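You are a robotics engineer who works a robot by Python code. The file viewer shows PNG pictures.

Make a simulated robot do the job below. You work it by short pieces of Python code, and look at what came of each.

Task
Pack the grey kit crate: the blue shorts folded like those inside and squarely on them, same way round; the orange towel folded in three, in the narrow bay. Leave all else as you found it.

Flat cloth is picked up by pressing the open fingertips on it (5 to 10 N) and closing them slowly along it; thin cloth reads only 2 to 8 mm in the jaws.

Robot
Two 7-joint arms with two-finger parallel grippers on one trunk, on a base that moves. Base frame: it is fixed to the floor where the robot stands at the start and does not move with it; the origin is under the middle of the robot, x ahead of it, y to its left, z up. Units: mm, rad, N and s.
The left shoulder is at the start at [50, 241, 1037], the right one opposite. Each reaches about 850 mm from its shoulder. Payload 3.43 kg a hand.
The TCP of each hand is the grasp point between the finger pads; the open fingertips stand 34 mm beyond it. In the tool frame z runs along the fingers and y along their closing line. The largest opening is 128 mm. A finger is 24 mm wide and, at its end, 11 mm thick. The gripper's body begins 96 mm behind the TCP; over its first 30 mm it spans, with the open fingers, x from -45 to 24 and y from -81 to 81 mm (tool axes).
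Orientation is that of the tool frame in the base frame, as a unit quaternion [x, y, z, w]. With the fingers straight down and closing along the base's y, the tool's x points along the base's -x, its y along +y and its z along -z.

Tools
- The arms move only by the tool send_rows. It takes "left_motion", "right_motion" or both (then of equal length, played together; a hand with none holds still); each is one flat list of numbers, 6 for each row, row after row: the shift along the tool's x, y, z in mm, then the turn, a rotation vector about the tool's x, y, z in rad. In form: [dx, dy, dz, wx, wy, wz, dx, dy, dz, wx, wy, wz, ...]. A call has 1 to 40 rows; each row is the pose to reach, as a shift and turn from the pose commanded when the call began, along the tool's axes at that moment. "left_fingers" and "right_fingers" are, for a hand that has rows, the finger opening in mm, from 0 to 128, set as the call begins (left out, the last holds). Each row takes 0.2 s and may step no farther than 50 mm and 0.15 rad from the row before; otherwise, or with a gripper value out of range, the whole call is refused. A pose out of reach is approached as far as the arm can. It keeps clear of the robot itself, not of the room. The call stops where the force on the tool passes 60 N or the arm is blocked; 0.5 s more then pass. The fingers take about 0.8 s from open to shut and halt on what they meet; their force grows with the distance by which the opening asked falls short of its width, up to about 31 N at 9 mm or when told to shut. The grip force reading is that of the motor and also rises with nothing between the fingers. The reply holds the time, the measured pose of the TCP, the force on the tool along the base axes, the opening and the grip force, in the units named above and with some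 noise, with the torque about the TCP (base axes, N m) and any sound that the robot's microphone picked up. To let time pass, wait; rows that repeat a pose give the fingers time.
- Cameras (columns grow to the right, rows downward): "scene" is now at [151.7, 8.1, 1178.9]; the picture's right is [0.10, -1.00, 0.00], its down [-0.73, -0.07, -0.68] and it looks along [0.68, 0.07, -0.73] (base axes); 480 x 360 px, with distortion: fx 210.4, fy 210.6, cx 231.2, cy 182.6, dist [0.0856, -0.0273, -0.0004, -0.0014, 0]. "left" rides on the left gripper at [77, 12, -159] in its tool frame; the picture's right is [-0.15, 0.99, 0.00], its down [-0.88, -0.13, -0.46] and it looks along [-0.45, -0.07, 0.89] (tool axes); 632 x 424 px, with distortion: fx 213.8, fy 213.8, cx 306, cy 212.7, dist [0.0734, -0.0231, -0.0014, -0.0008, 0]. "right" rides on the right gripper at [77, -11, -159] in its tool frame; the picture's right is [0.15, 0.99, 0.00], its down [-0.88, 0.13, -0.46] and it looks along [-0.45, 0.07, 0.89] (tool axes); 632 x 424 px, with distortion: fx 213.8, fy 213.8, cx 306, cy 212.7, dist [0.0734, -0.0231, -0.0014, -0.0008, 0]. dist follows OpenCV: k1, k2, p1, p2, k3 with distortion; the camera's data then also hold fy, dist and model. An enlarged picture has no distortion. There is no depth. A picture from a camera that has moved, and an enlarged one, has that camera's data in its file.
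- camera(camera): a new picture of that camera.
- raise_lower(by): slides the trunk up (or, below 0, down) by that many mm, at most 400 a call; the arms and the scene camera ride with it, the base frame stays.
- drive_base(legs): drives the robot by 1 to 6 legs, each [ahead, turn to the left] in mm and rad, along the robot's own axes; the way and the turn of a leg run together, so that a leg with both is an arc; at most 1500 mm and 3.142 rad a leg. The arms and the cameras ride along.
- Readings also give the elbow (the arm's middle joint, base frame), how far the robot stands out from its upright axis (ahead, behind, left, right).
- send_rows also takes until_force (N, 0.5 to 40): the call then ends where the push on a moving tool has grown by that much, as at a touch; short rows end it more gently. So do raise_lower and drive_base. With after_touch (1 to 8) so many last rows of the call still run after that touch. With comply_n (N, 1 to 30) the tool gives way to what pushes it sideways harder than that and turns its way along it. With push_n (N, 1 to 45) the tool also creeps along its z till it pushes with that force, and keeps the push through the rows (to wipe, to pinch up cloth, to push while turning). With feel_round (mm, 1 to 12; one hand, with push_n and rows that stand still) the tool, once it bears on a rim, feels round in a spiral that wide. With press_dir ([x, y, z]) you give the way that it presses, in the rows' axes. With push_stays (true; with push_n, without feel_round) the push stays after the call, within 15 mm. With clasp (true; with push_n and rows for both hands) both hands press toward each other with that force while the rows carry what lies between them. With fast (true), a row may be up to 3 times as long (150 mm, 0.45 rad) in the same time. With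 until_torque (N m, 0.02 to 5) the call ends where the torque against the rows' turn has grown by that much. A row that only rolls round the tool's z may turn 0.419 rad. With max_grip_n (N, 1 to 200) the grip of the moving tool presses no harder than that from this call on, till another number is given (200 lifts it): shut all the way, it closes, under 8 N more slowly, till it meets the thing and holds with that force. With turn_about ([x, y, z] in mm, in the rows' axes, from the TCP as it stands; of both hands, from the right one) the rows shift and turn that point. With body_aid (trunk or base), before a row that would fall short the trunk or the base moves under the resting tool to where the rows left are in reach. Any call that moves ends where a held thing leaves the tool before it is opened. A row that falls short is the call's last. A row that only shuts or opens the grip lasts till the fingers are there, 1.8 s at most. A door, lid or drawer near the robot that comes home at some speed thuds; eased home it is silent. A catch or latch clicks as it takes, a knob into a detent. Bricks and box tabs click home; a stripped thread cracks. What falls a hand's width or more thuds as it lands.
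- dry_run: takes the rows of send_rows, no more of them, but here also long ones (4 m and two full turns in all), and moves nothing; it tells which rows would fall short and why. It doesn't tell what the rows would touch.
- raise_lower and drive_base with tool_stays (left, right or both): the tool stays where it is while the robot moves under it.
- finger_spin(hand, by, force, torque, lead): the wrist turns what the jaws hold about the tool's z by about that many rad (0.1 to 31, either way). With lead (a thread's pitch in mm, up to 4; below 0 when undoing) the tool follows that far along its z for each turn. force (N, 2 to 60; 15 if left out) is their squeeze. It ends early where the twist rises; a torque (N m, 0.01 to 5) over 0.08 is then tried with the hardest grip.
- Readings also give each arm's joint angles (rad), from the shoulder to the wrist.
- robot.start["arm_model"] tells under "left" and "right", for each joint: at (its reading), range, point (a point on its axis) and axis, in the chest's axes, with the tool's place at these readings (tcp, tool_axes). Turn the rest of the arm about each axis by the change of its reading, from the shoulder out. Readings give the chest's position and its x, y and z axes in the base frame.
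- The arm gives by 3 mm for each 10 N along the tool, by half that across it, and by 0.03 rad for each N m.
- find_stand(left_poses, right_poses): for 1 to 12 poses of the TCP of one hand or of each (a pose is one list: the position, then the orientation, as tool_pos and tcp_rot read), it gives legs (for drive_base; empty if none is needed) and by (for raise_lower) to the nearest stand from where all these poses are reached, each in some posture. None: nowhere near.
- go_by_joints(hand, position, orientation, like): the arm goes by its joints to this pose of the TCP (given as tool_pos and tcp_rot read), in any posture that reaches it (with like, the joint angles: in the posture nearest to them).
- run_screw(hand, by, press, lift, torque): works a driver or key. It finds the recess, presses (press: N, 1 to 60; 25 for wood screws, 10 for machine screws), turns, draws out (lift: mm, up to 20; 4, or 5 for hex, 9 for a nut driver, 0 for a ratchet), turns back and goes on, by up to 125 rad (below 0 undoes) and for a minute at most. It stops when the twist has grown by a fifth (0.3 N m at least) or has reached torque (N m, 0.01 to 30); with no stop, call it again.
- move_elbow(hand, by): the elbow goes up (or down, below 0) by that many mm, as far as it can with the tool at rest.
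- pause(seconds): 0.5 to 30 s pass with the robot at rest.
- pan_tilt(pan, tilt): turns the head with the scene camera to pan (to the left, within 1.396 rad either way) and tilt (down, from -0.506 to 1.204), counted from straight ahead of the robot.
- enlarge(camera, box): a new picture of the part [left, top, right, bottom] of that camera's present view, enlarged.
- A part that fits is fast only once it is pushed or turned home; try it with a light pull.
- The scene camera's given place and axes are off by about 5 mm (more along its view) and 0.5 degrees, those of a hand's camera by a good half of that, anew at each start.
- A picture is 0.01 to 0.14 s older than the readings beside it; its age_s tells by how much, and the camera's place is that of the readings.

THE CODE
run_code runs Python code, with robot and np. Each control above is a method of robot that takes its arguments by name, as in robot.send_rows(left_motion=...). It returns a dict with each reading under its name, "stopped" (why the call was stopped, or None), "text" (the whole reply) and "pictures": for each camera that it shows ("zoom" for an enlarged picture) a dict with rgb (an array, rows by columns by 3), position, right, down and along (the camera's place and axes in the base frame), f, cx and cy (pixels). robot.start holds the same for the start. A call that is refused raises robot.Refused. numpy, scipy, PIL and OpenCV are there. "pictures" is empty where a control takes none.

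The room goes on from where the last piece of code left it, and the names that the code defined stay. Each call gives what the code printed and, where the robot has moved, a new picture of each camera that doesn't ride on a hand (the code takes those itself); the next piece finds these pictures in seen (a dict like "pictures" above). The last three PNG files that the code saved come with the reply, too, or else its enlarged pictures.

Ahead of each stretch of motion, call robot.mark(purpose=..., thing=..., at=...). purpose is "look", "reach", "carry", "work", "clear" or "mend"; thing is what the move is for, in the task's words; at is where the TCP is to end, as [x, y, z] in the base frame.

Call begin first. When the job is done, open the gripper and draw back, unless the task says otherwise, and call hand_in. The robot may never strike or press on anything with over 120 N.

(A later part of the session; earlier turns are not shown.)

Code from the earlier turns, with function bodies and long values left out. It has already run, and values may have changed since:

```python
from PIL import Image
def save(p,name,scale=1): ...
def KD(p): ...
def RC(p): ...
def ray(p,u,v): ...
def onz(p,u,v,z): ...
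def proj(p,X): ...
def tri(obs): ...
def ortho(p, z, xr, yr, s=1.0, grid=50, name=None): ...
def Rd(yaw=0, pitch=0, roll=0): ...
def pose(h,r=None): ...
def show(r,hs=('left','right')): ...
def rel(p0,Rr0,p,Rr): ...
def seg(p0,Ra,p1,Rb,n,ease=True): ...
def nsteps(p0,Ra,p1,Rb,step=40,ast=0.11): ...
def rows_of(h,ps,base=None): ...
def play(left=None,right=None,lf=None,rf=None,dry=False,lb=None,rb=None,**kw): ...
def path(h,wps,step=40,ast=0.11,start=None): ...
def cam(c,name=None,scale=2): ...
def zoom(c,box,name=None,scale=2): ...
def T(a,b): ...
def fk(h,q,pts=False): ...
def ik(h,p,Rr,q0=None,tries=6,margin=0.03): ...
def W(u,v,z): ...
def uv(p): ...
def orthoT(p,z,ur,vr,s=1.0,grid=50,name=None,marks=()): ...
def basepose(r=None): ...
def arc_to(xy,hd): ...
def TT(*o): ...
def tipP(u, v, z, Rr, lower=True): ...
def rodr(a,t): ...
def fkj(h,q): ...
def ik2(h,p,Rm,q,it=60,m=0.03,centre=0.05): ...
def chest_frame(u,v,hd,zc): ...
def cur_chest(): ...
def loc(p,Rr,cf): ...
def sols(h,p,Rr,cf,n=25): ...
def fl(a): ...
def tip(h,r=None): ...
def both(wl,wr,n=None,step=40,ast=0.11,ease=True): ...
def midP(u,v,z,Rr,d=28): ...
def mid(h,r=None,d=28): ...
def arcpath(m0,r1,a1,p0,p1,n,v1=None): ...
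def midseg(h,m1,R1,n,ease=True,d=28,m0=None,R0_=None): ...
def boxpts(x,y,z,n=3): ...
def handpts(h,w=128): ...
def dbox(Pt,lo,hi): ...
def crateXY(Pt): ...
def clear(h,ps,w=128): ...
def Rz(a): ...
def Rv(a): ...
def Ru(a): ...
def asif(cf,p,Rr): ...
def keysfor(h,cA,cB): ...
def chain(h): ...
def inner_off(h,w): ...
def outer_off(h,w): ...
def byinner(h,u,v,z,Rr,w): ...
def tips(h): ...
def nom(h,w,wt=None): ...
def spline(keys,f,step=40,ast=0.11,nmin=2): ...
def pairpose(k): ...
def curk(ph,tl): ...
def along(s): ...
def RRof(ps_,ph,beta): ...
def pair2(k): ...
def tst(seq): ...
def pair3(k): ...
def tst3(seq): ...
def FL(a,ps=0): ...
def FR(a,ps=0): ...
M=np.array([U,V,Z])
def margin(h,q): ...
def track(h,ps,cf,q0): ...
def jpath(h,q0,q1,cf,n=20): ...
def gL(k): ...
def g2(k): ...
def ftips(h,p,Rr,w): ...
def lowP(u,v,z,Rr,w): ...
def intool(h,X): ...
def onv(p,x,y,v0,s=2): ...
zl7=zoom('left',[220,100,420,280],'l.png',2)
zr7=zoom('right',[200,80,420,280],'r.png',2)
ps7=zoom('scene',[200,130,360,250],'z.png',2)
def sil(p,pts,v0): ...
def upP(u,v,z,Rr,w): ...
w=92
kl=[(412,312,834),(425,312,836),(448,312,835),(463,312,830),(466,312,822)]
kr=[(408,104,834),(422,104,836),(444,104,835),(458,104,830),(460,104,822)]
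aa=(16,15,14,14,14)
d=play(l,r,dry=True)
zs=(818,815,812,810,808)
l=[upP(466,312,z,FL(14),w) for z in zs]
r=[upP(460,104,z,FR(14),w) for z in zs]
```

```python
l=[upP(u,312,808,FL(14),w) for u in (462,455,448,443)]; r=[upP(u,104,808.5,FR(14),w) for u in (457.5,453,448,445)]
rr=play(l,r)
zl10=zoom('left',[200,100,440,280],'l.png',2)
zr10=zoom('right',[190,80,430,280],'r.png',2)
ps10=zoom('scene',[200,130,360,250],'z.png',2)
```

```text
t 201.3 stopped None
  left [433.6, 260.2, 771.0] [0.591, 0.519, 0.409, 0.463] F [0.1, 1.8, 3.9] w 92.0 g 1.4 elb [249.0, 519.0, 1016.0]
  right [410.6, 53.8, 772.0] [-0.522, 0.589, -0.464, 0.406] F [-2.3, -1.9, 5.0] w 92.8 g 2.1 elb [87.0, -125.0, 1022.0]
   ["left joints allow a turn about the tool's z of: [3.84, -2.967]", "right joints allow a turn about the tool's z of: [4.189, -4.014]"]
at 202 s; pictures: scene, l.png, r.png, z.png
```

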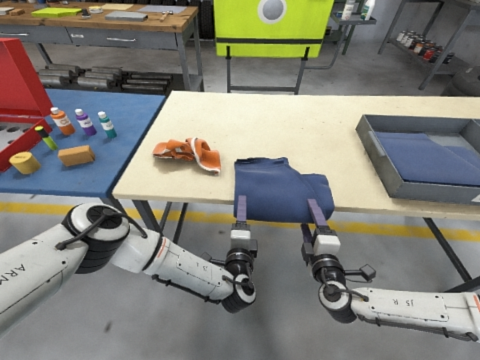

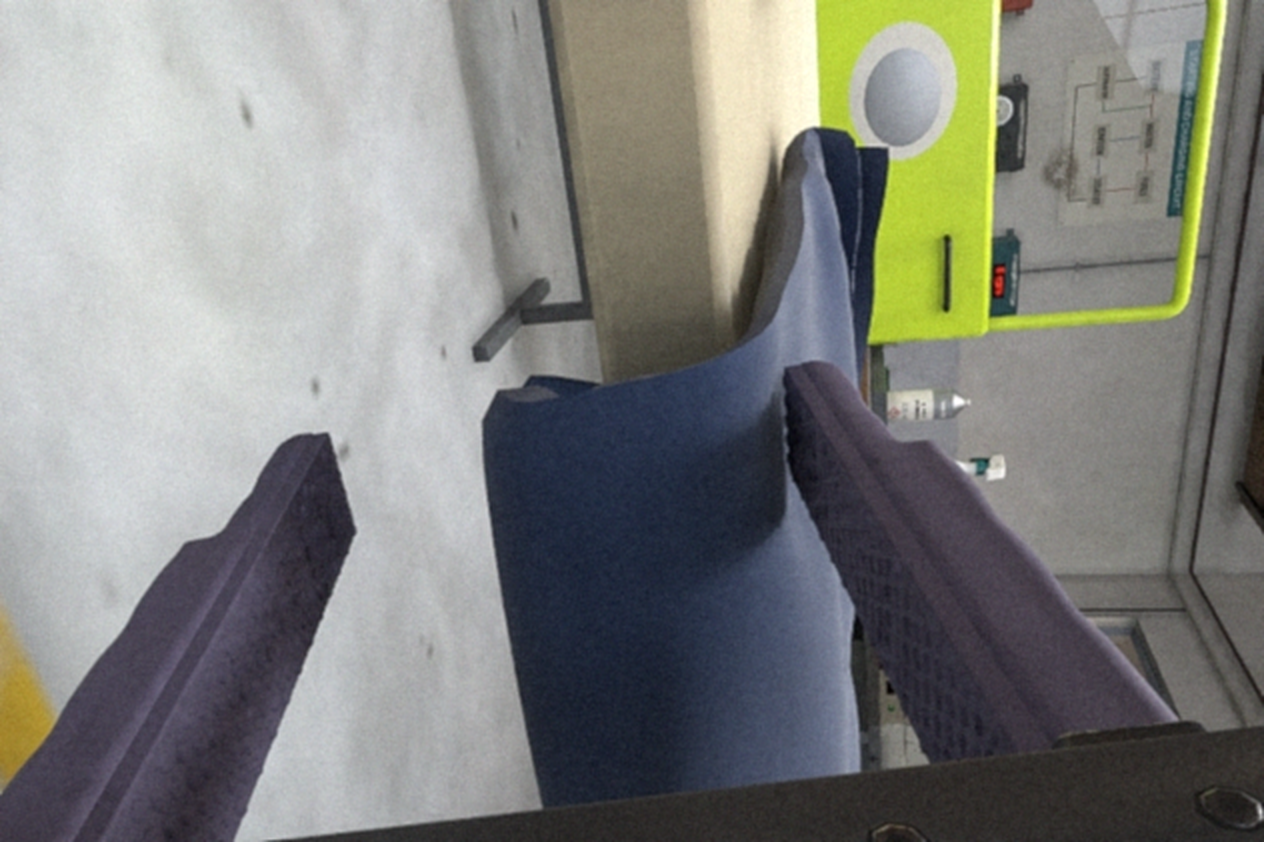

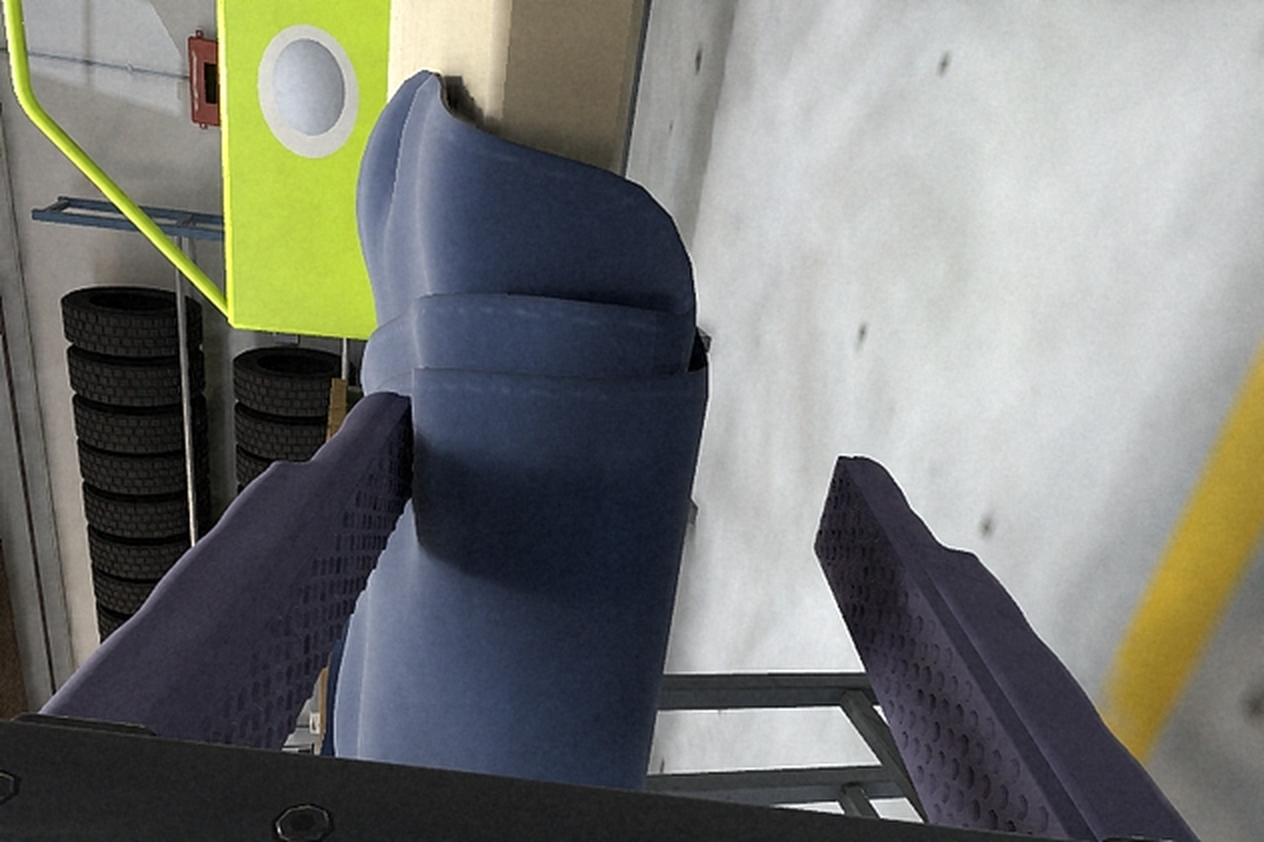

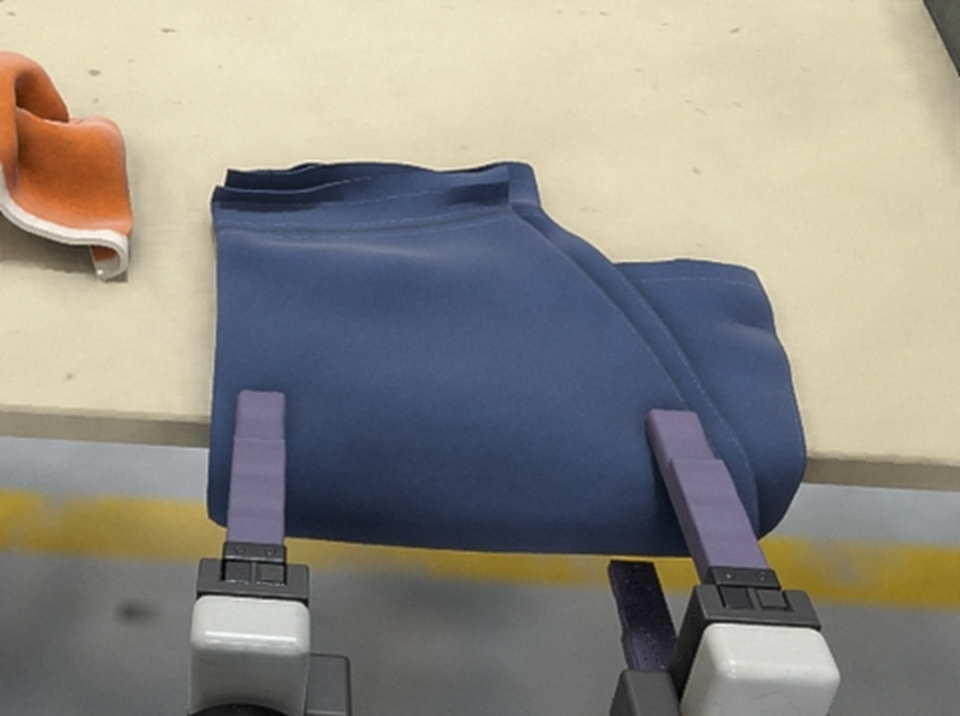

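```python
print('left',TT((zl10,487,420,2),(ps10,211,518,2)))
print('right',TT((zr10,706,372,2),(ps10,757,540,2)))
def sil2(p,pts):
    o=uv(np.array(p['position'],float)); D=[]
    for x,y in pts:
        d=ray(p,x/2,y/2); d=d[1] if isinstance(d,tuple) else d; D.append(M@d)
    return o,np.cross(D[0],D[1])
def meet(a,b,v0):
    A=np.array([[a[1][0],a[1][2]],[b[1][0],b[1][2]]]); B=np.array([a[1]@a[0]-a[1][1]*v0,b[1]@b[0]-b[1][1]*v0]); return np.linalg.solve(A,B).round(1)
print('L',meet(sil2(ps10,[(286,537),(400,545)]),sil2(zl10,[(490,500),(520,680)]),300))
print('R',meet(sil2(ps10,[(560,553),(685,555)]),sil2(zr10,[(700,440),(672,610)]),110))
print(uv(np.array(zl10['position'])),uv(np.array(ps10['position'])))
print(ftips('left',*pose('left'),w),ftips('right',*pose('right'),w))
```

```text
left (array([396. , 333.8, 762.8]), [4.0, 4.0])
right (array([395.6,  62.3, 769.5]), [8.1, 8.1])
L [392.3 759.2]
R [395.1 760.7]
[246.9 389.3 819.9] [  19.1  316.8 1329.3]
(array([420.2, 311.9, 718.3]), array([442. , 311.5, 807.6])) (array([422.8, 103.8, 719.2]), array([444.8, 104.3, 808.5]))
at 202 s; pictures: none, as the robot has not moved
```

```python
robot.mark(purpose='reach',thing='blue shorts',at=[float(x) for x in lowP(414,312,794,FL(14),12)[0]])
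def lo2(pts,w_,a=14): return [lowP(u,312,z,FL(a),w_) for u,z in pts],[lowP(u+2,104,z,FR(a),w_) for u,z in pts]
rr=play(*lo2([(421,728),(427,738),(429,747),(428,752)],92))
zl11=zoom('left',[200,100,440,280],'l.png',2)
rr=play(*lo2([(420,764)],66),lf=66,rf=66)
rr=play(*lo2([(414,778)],42),lf=42,rf=42)
zl12=zoom('left',[200,100,440,280],'l2.png',2)
zr12=zoom('right',[190,80,430,280],'r.png',2)
```

```text
t 202.9 stopped None
  left [441.8, 259.2, 805.0] [0.59, 0.525, 0.408, 0.459] F [-1.3, 2.3, 1.2] w 91.6 g 0.4 elb [263.0, 526.0, 1038.0]
  right [418.1, 52.3, 804.1] [-0.521, 0.593, -0.459, 0.407] F [-2.6, -3.8, 1.4] w 92.4 g 0.1 elb [86.0, -139.0, 1039.0]
   ["left joints allow a turn about the tool's z of: [3.84, -3.142]", "right joints allow a turn about the tool's z of: [4.363, -3.84]"]
t 203.7 stopped None
  left [430.5, 260.9, 803.9] [0.592, 0.522, 0.406, 0.46] F [0.5, 1.0, 1.3] w 65.5 g 0.3 elb [262.0, 528.0, 1036.0]
  right [406.2, 54.7, 804.2] [-0.522, 0.593, -0.459, 0.406] F [-2.7, -1.5, 0.7] w 66.4 g 0.9 elb [81.0, -141.0, 1037.0]
   ["left joints allow a turn about the tool's z of: [4.014, -3.142]", "right joints allow a turn about the tool's z of: [4.363, -3.84]"]
t 204.5 stopped None
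  left [422.3, 262.2, 806.4] [0.591, 0.52, 0.408, 0.463] F [-0.3, 0.4, 2.2] w 41.8 g 0.6 elb [261.0, 529.0, 1035.0]
  right [398.3, 55.0, 807.1] [-0.522, 0.589, -0.464, 0.407] F [-3.4, -2.2, 0.4] w 42.4 g 0.2 elb [80.0, -143.0, 1039.0]
   ["left joints allow a turn about the tool's z of: [4.014, -3.142]", "right joints allow a turn about the tool's z of: [4.363, -3.84]"]
at 205 s; pictures: scene, l.png, l2.png, r.png
```

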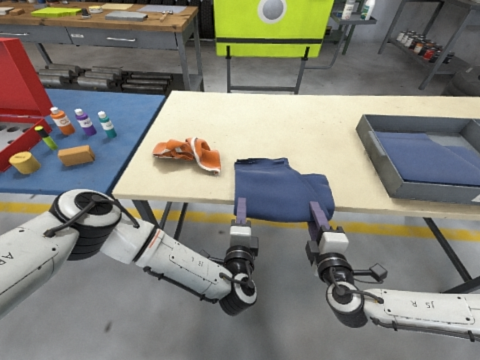

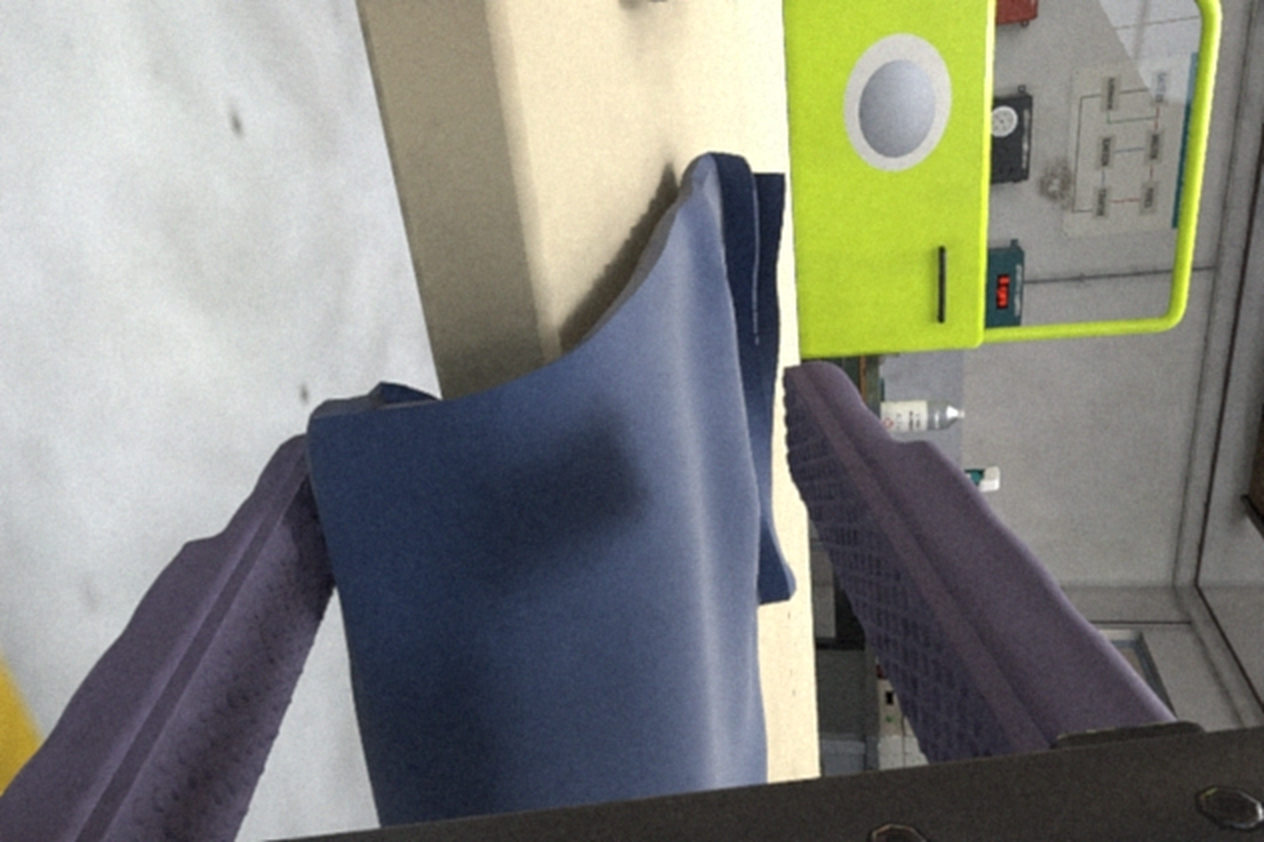

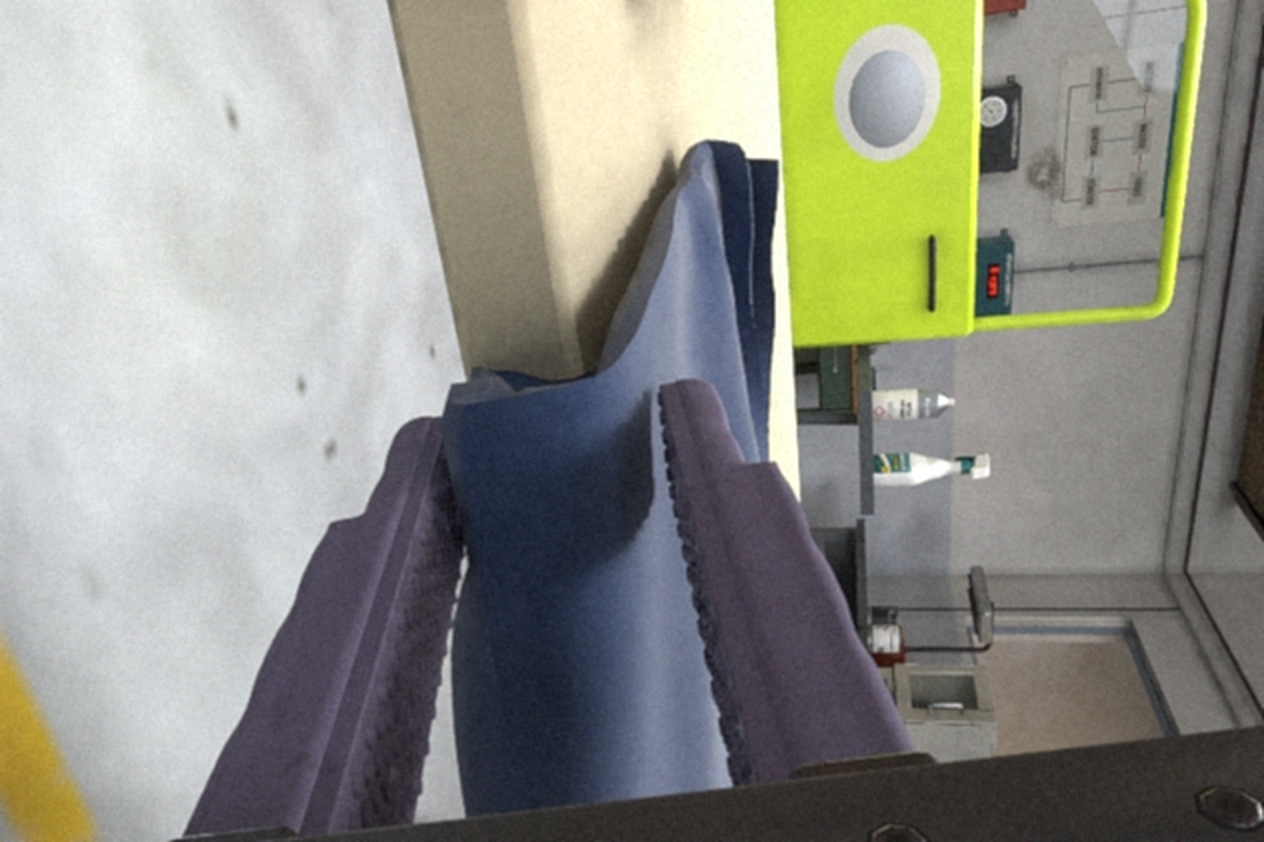

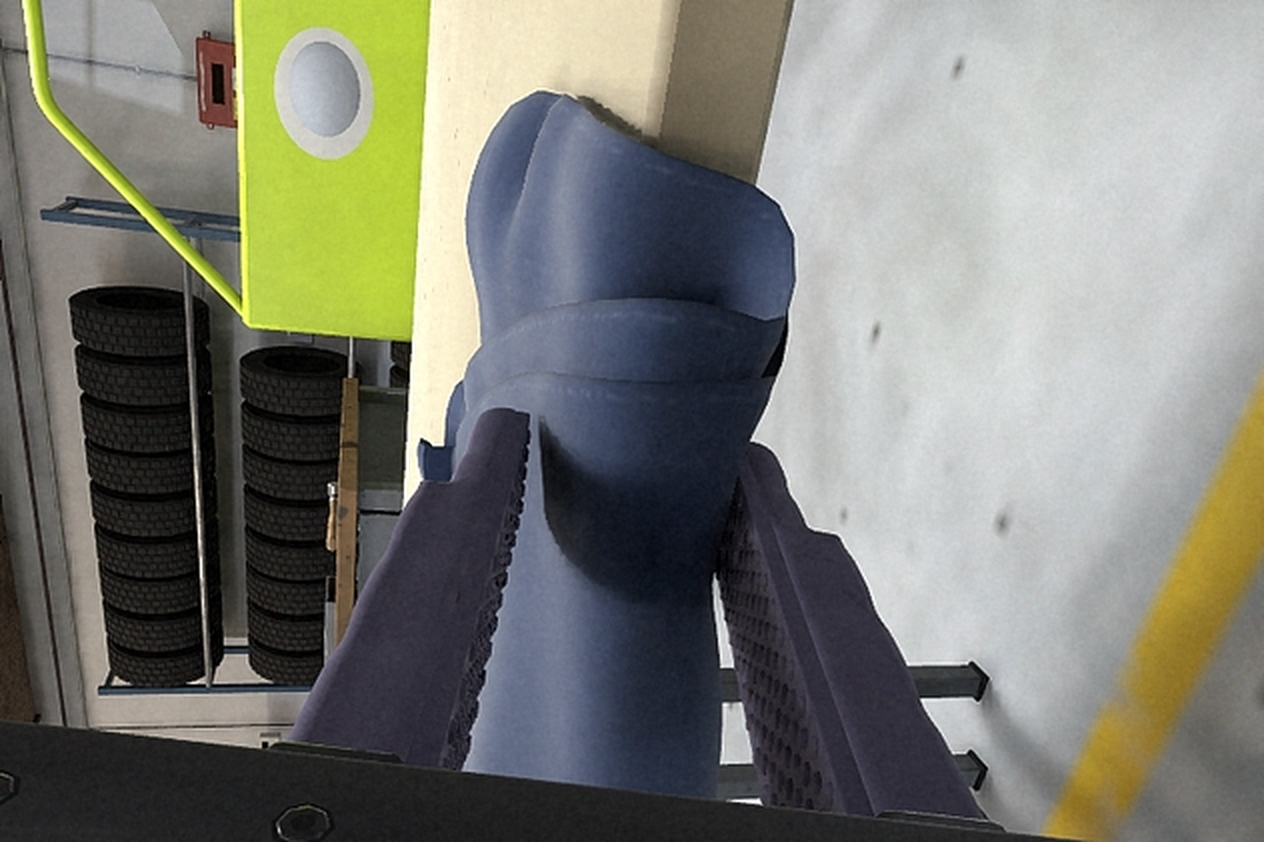

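```python
l,r=lo2([(412,793)],11)
rr=play(l*3,r*3,lf=0,rf=0)
zl13=zoom('left',[200,100,440,280],'l.png',2)
zr13=zoom('right',[190,80,430,280],'r.png',2)
ps13=zoom('scene',[200,130,360,250],'z.png',2)
print(mid('left'),mid('right'))
```

```text
t 205.9 stopped None
  left [415.7, 262.0, 807.2] [0.591, 0.523, 0.407, 0.461] F [-2.3, 1.0, 1.4] w 12.2 g 30.6 elb [260.0, 528.0, 1033.0]
  right [392.1, 55.9, 807.9] [-0.52, 0.588, -0.463, 0.412] F [-4.6, -1.6, 3.9] w 10.7 g 30.8 elb [77.0, -144.0, 1038.0]
   ["left joints allow a turn about the tool's z of: [4.014, -3.142]", "right joints allow a turn about the tool's z of: [4.363, -3.84]"]
[407.3 311.4 800.4] [409.4 104.1 801.4]
at 206 s; pictures: scene, l.png, r.png, z.png
```

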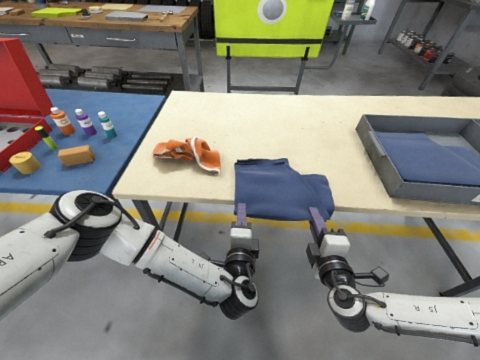

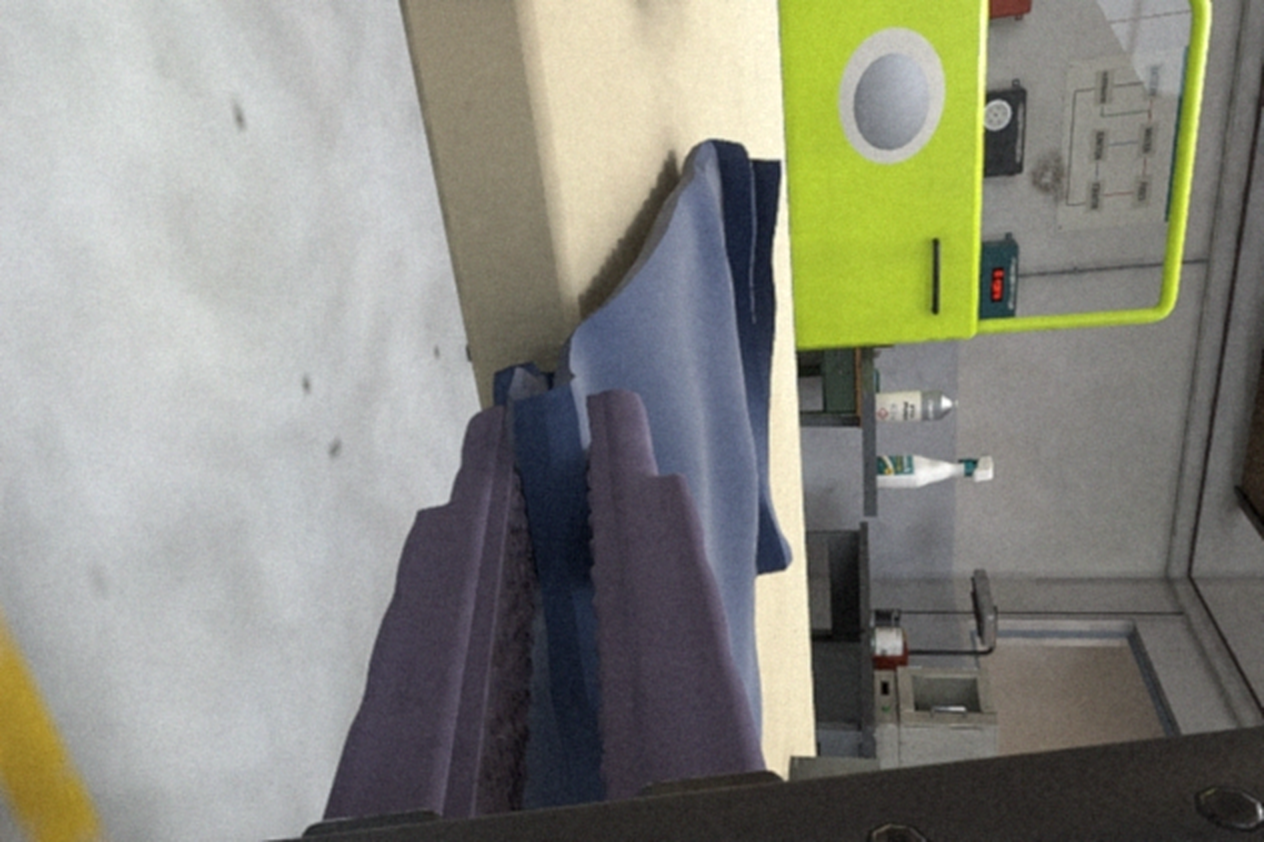

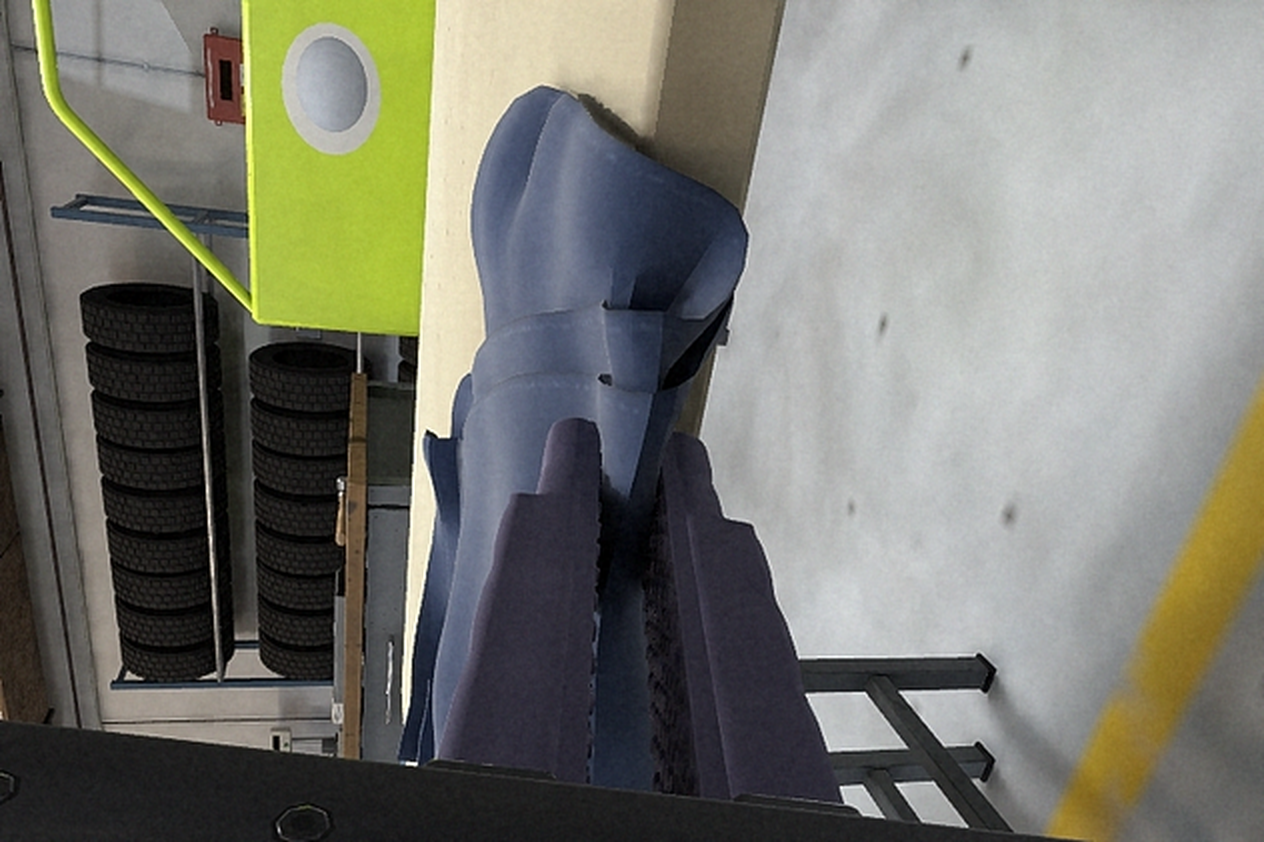

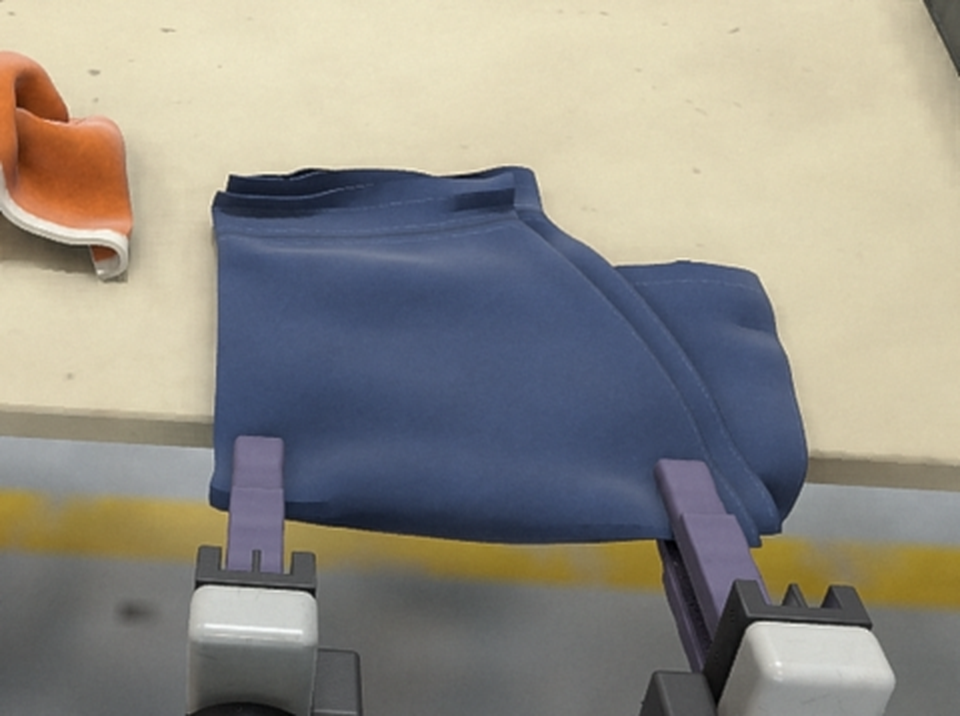

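```python
orthoT(ps13,808,(340,700),(-20,380),2.5,50,'o.png')
print('L apex',TT((zl13,515,400,2),(ps13,211,500,2)),'R apex',TT((zr13,663,390,2),(ps13,760,546,2)))
ml,mr=mid('left'),mid('right')
def g3(k):
    u,v,z,a,ps=k; c=W(u,v,z); Rp=Rz(ps)
    return [(c+Rp.apply(W(-1,104,0))-28*FL(a,ps).as_matrix()[:,2],FL(a,ps)),(c+Rp.apply(W(1,-104,0))-28*FR(a,ps).as_matrix()[:,2],FR(a,ps))]
keys=[(408.3,207.8,801,14,0),(409,208,830,20,0),(425,208,890,38,0),(455,208,980,58,0),(480,208,1070,70,0),(485,208,1150,72,0)]
l,r=spline(keys,g3,step=28,ast=0.09)
print(len(l)); clear('left',l,12); clear('right',r,12); d=play(l,r,dry=True)
```

```text
L apex (array([381. , 334.2, 802.5]), [2.6, 2.6]) R apex (array([373.5,  71.3, 807.1]), [0.1, 0.1])
18
left clear (table,crate) {'cam': (210, 564), 'body': (156, 451), 'wrist': (225, 485), 'fing': (26, 448)}
right clear (table,crate) {'cam': (208, 279), 'body': (154, 290), 'wrist': (223, 326), 'fing': (24, 243)}
every row is in reach
at 206 s; pictures: scene, o.png
```

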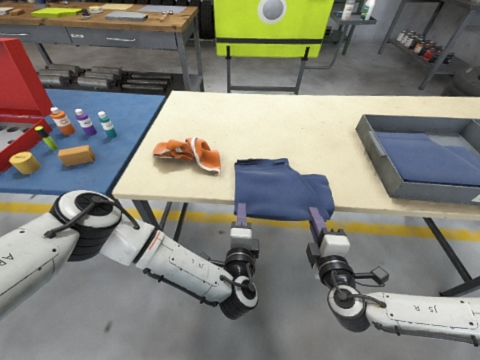

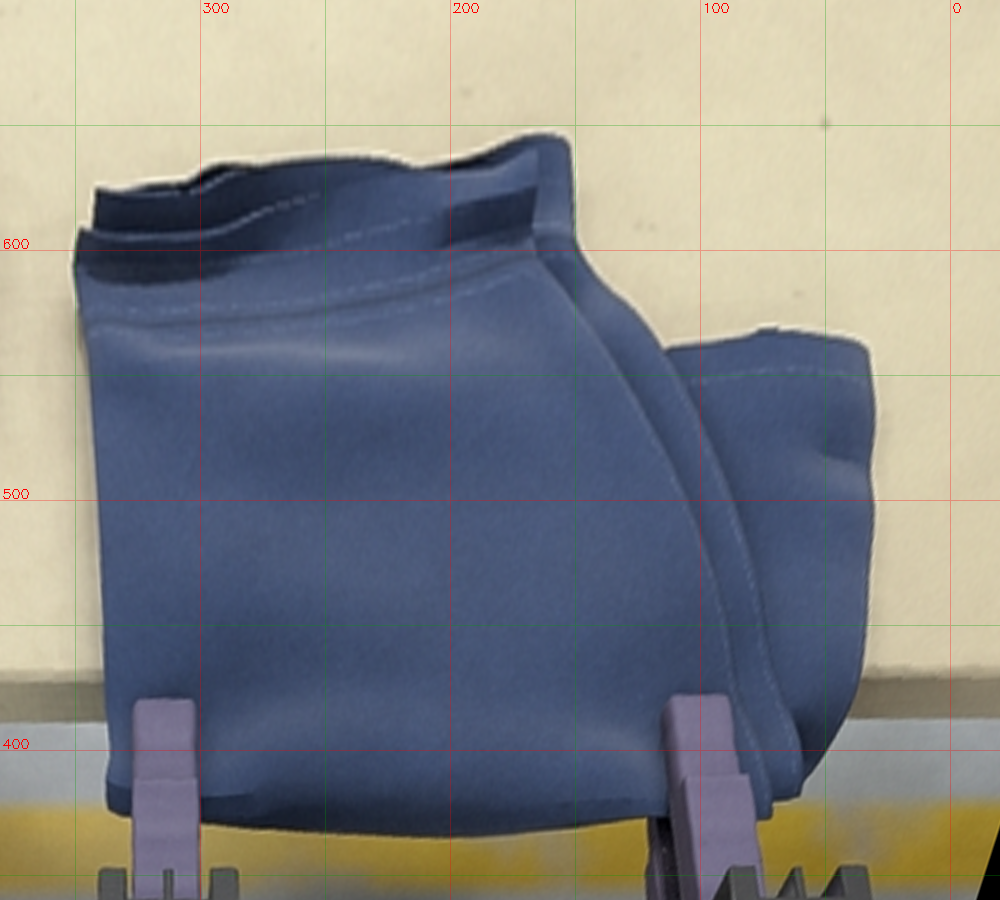

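```python
robot.mark(purpose='carry',thing='blue shorts',at=[float(x) for x in l[-1][0]])
rr=play(l,r)
ps14=zoom('scene',[180,60,400,260],'z.png',2)
pl14=cam('left','l.png',2); pr14=cam('right','r.png',2)
print(mid('left'),mid('right'),rr['left_joint angles'],rr['right_joint angles'],rr['chest position'])
```

```text
t 210.3 stopped None
  left [509.3, 251.7, 1176.7] [0.739, 0.654, 0.105, 0.12] F [-0.5, 1.3, -2.4] w 10.3 g 25.4 elb [278.0, 492.0, 1290.0]
  right [489.9, 44.8, 1174.0] [-0.654, 0.741, -0.114, 0.099] F [-1.6, -1.1, -0.4] w 8.8 g 27.7 elb [169.0, -74.0, 1294.0]
   ["left joints allow a turn about the tool's z of: [2.269, -3.665]", "right joints allow a turn about the tool's z of: [3.84, -1.92]"]
[ 483.1  312.7 1150.1] [ 489.   104.9 1147.3] [1.895, -0.009, -1.354, 0.833, 1.422, -1.737, -0.717] [1.948, 0.449, -1.517, 1.093, 1.593, -1.674, -0.944] [-92.5, 325.8, 1186.8]
at 212 s; pictures: scene, z.png, l.png, r.png
```

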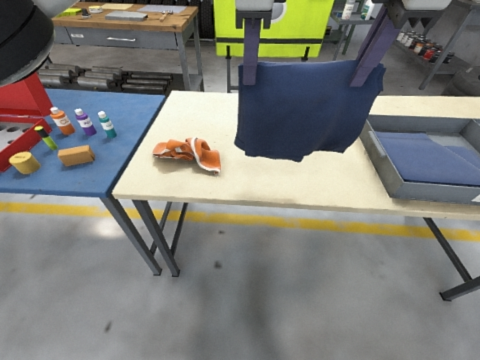

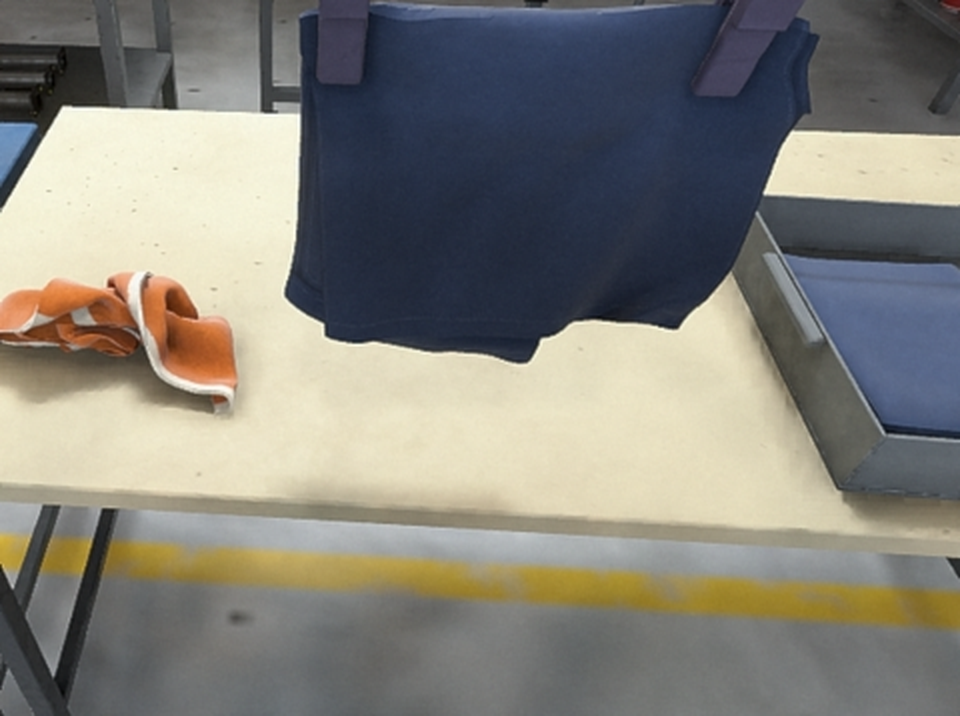

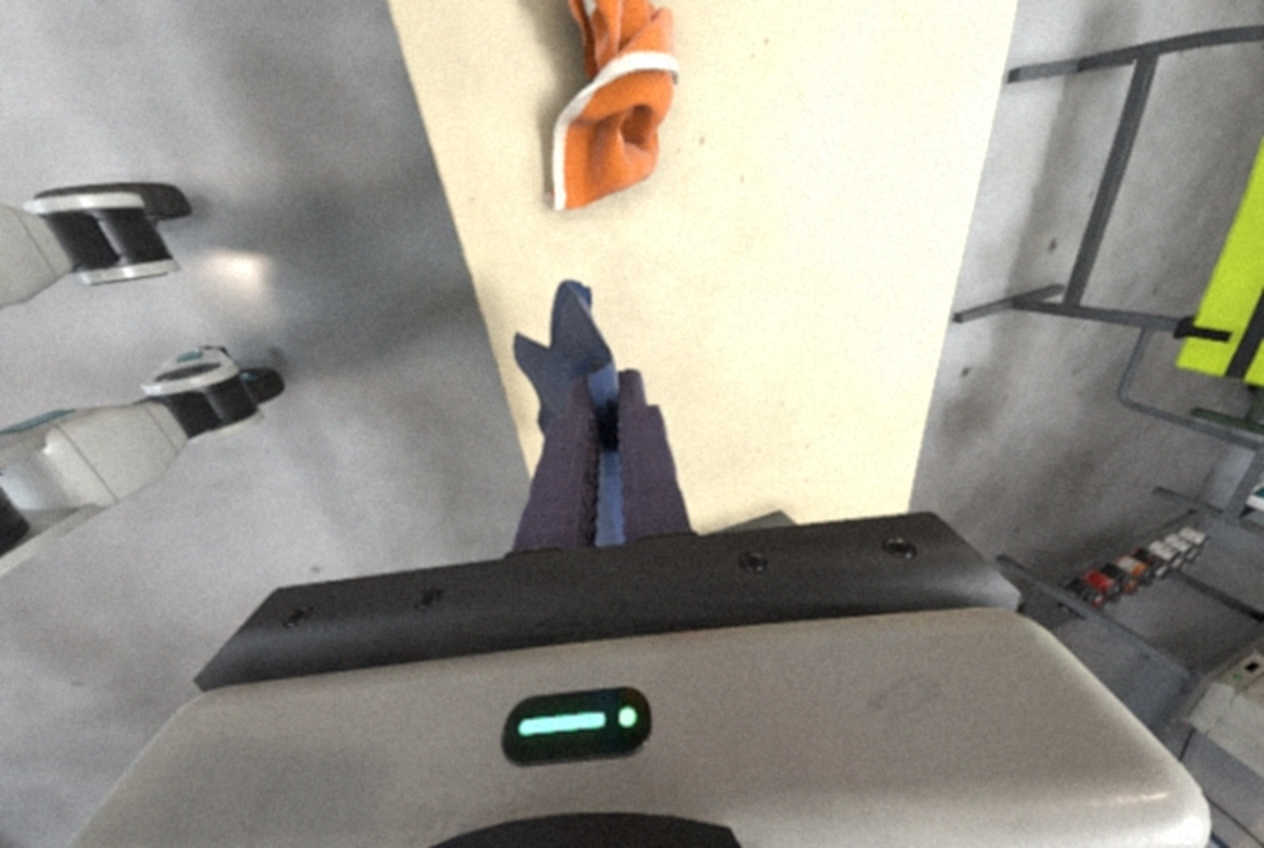

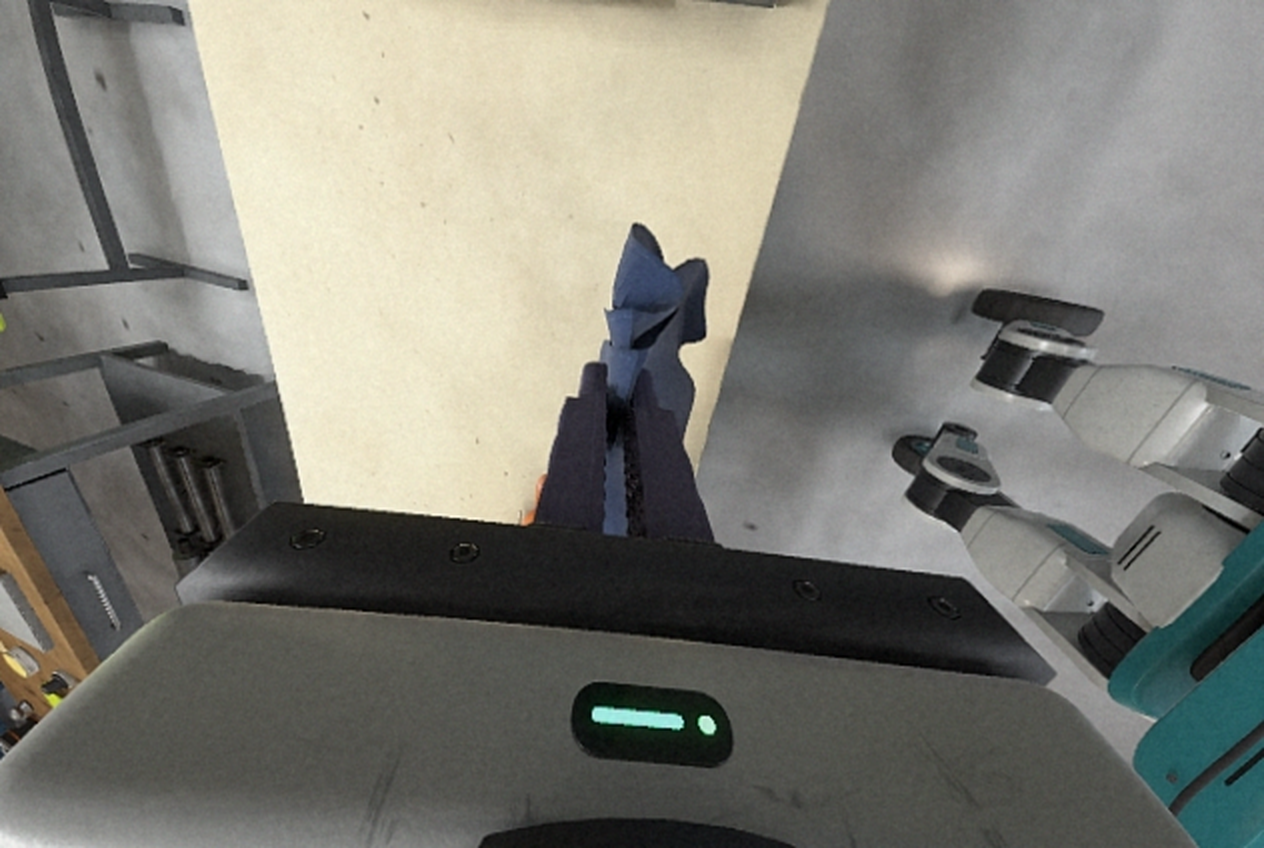

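```python
def bright(p,name,g=2.2,s=2):
    a=np.clip(np.array(p['rgb'],float)*g,0,255).astype(np.uint8); im=Image.fromarray(a); im.resize((im.width*s,im.height*s),Image.LANCZOS).save(name)
p=zoom('scene',[225,55,395,175]); bright(p,'z.png',2.4); ps15=p
zl15=zoom('left',[240,125,340,235]); bright(zl15,'l.png',1.5)
zr15=zoom('right',[280,100,380,220]); bright(zr15,'r.png',1.5)
```

```text
at 212 s; pictures: z.png, l.png, r.png
```

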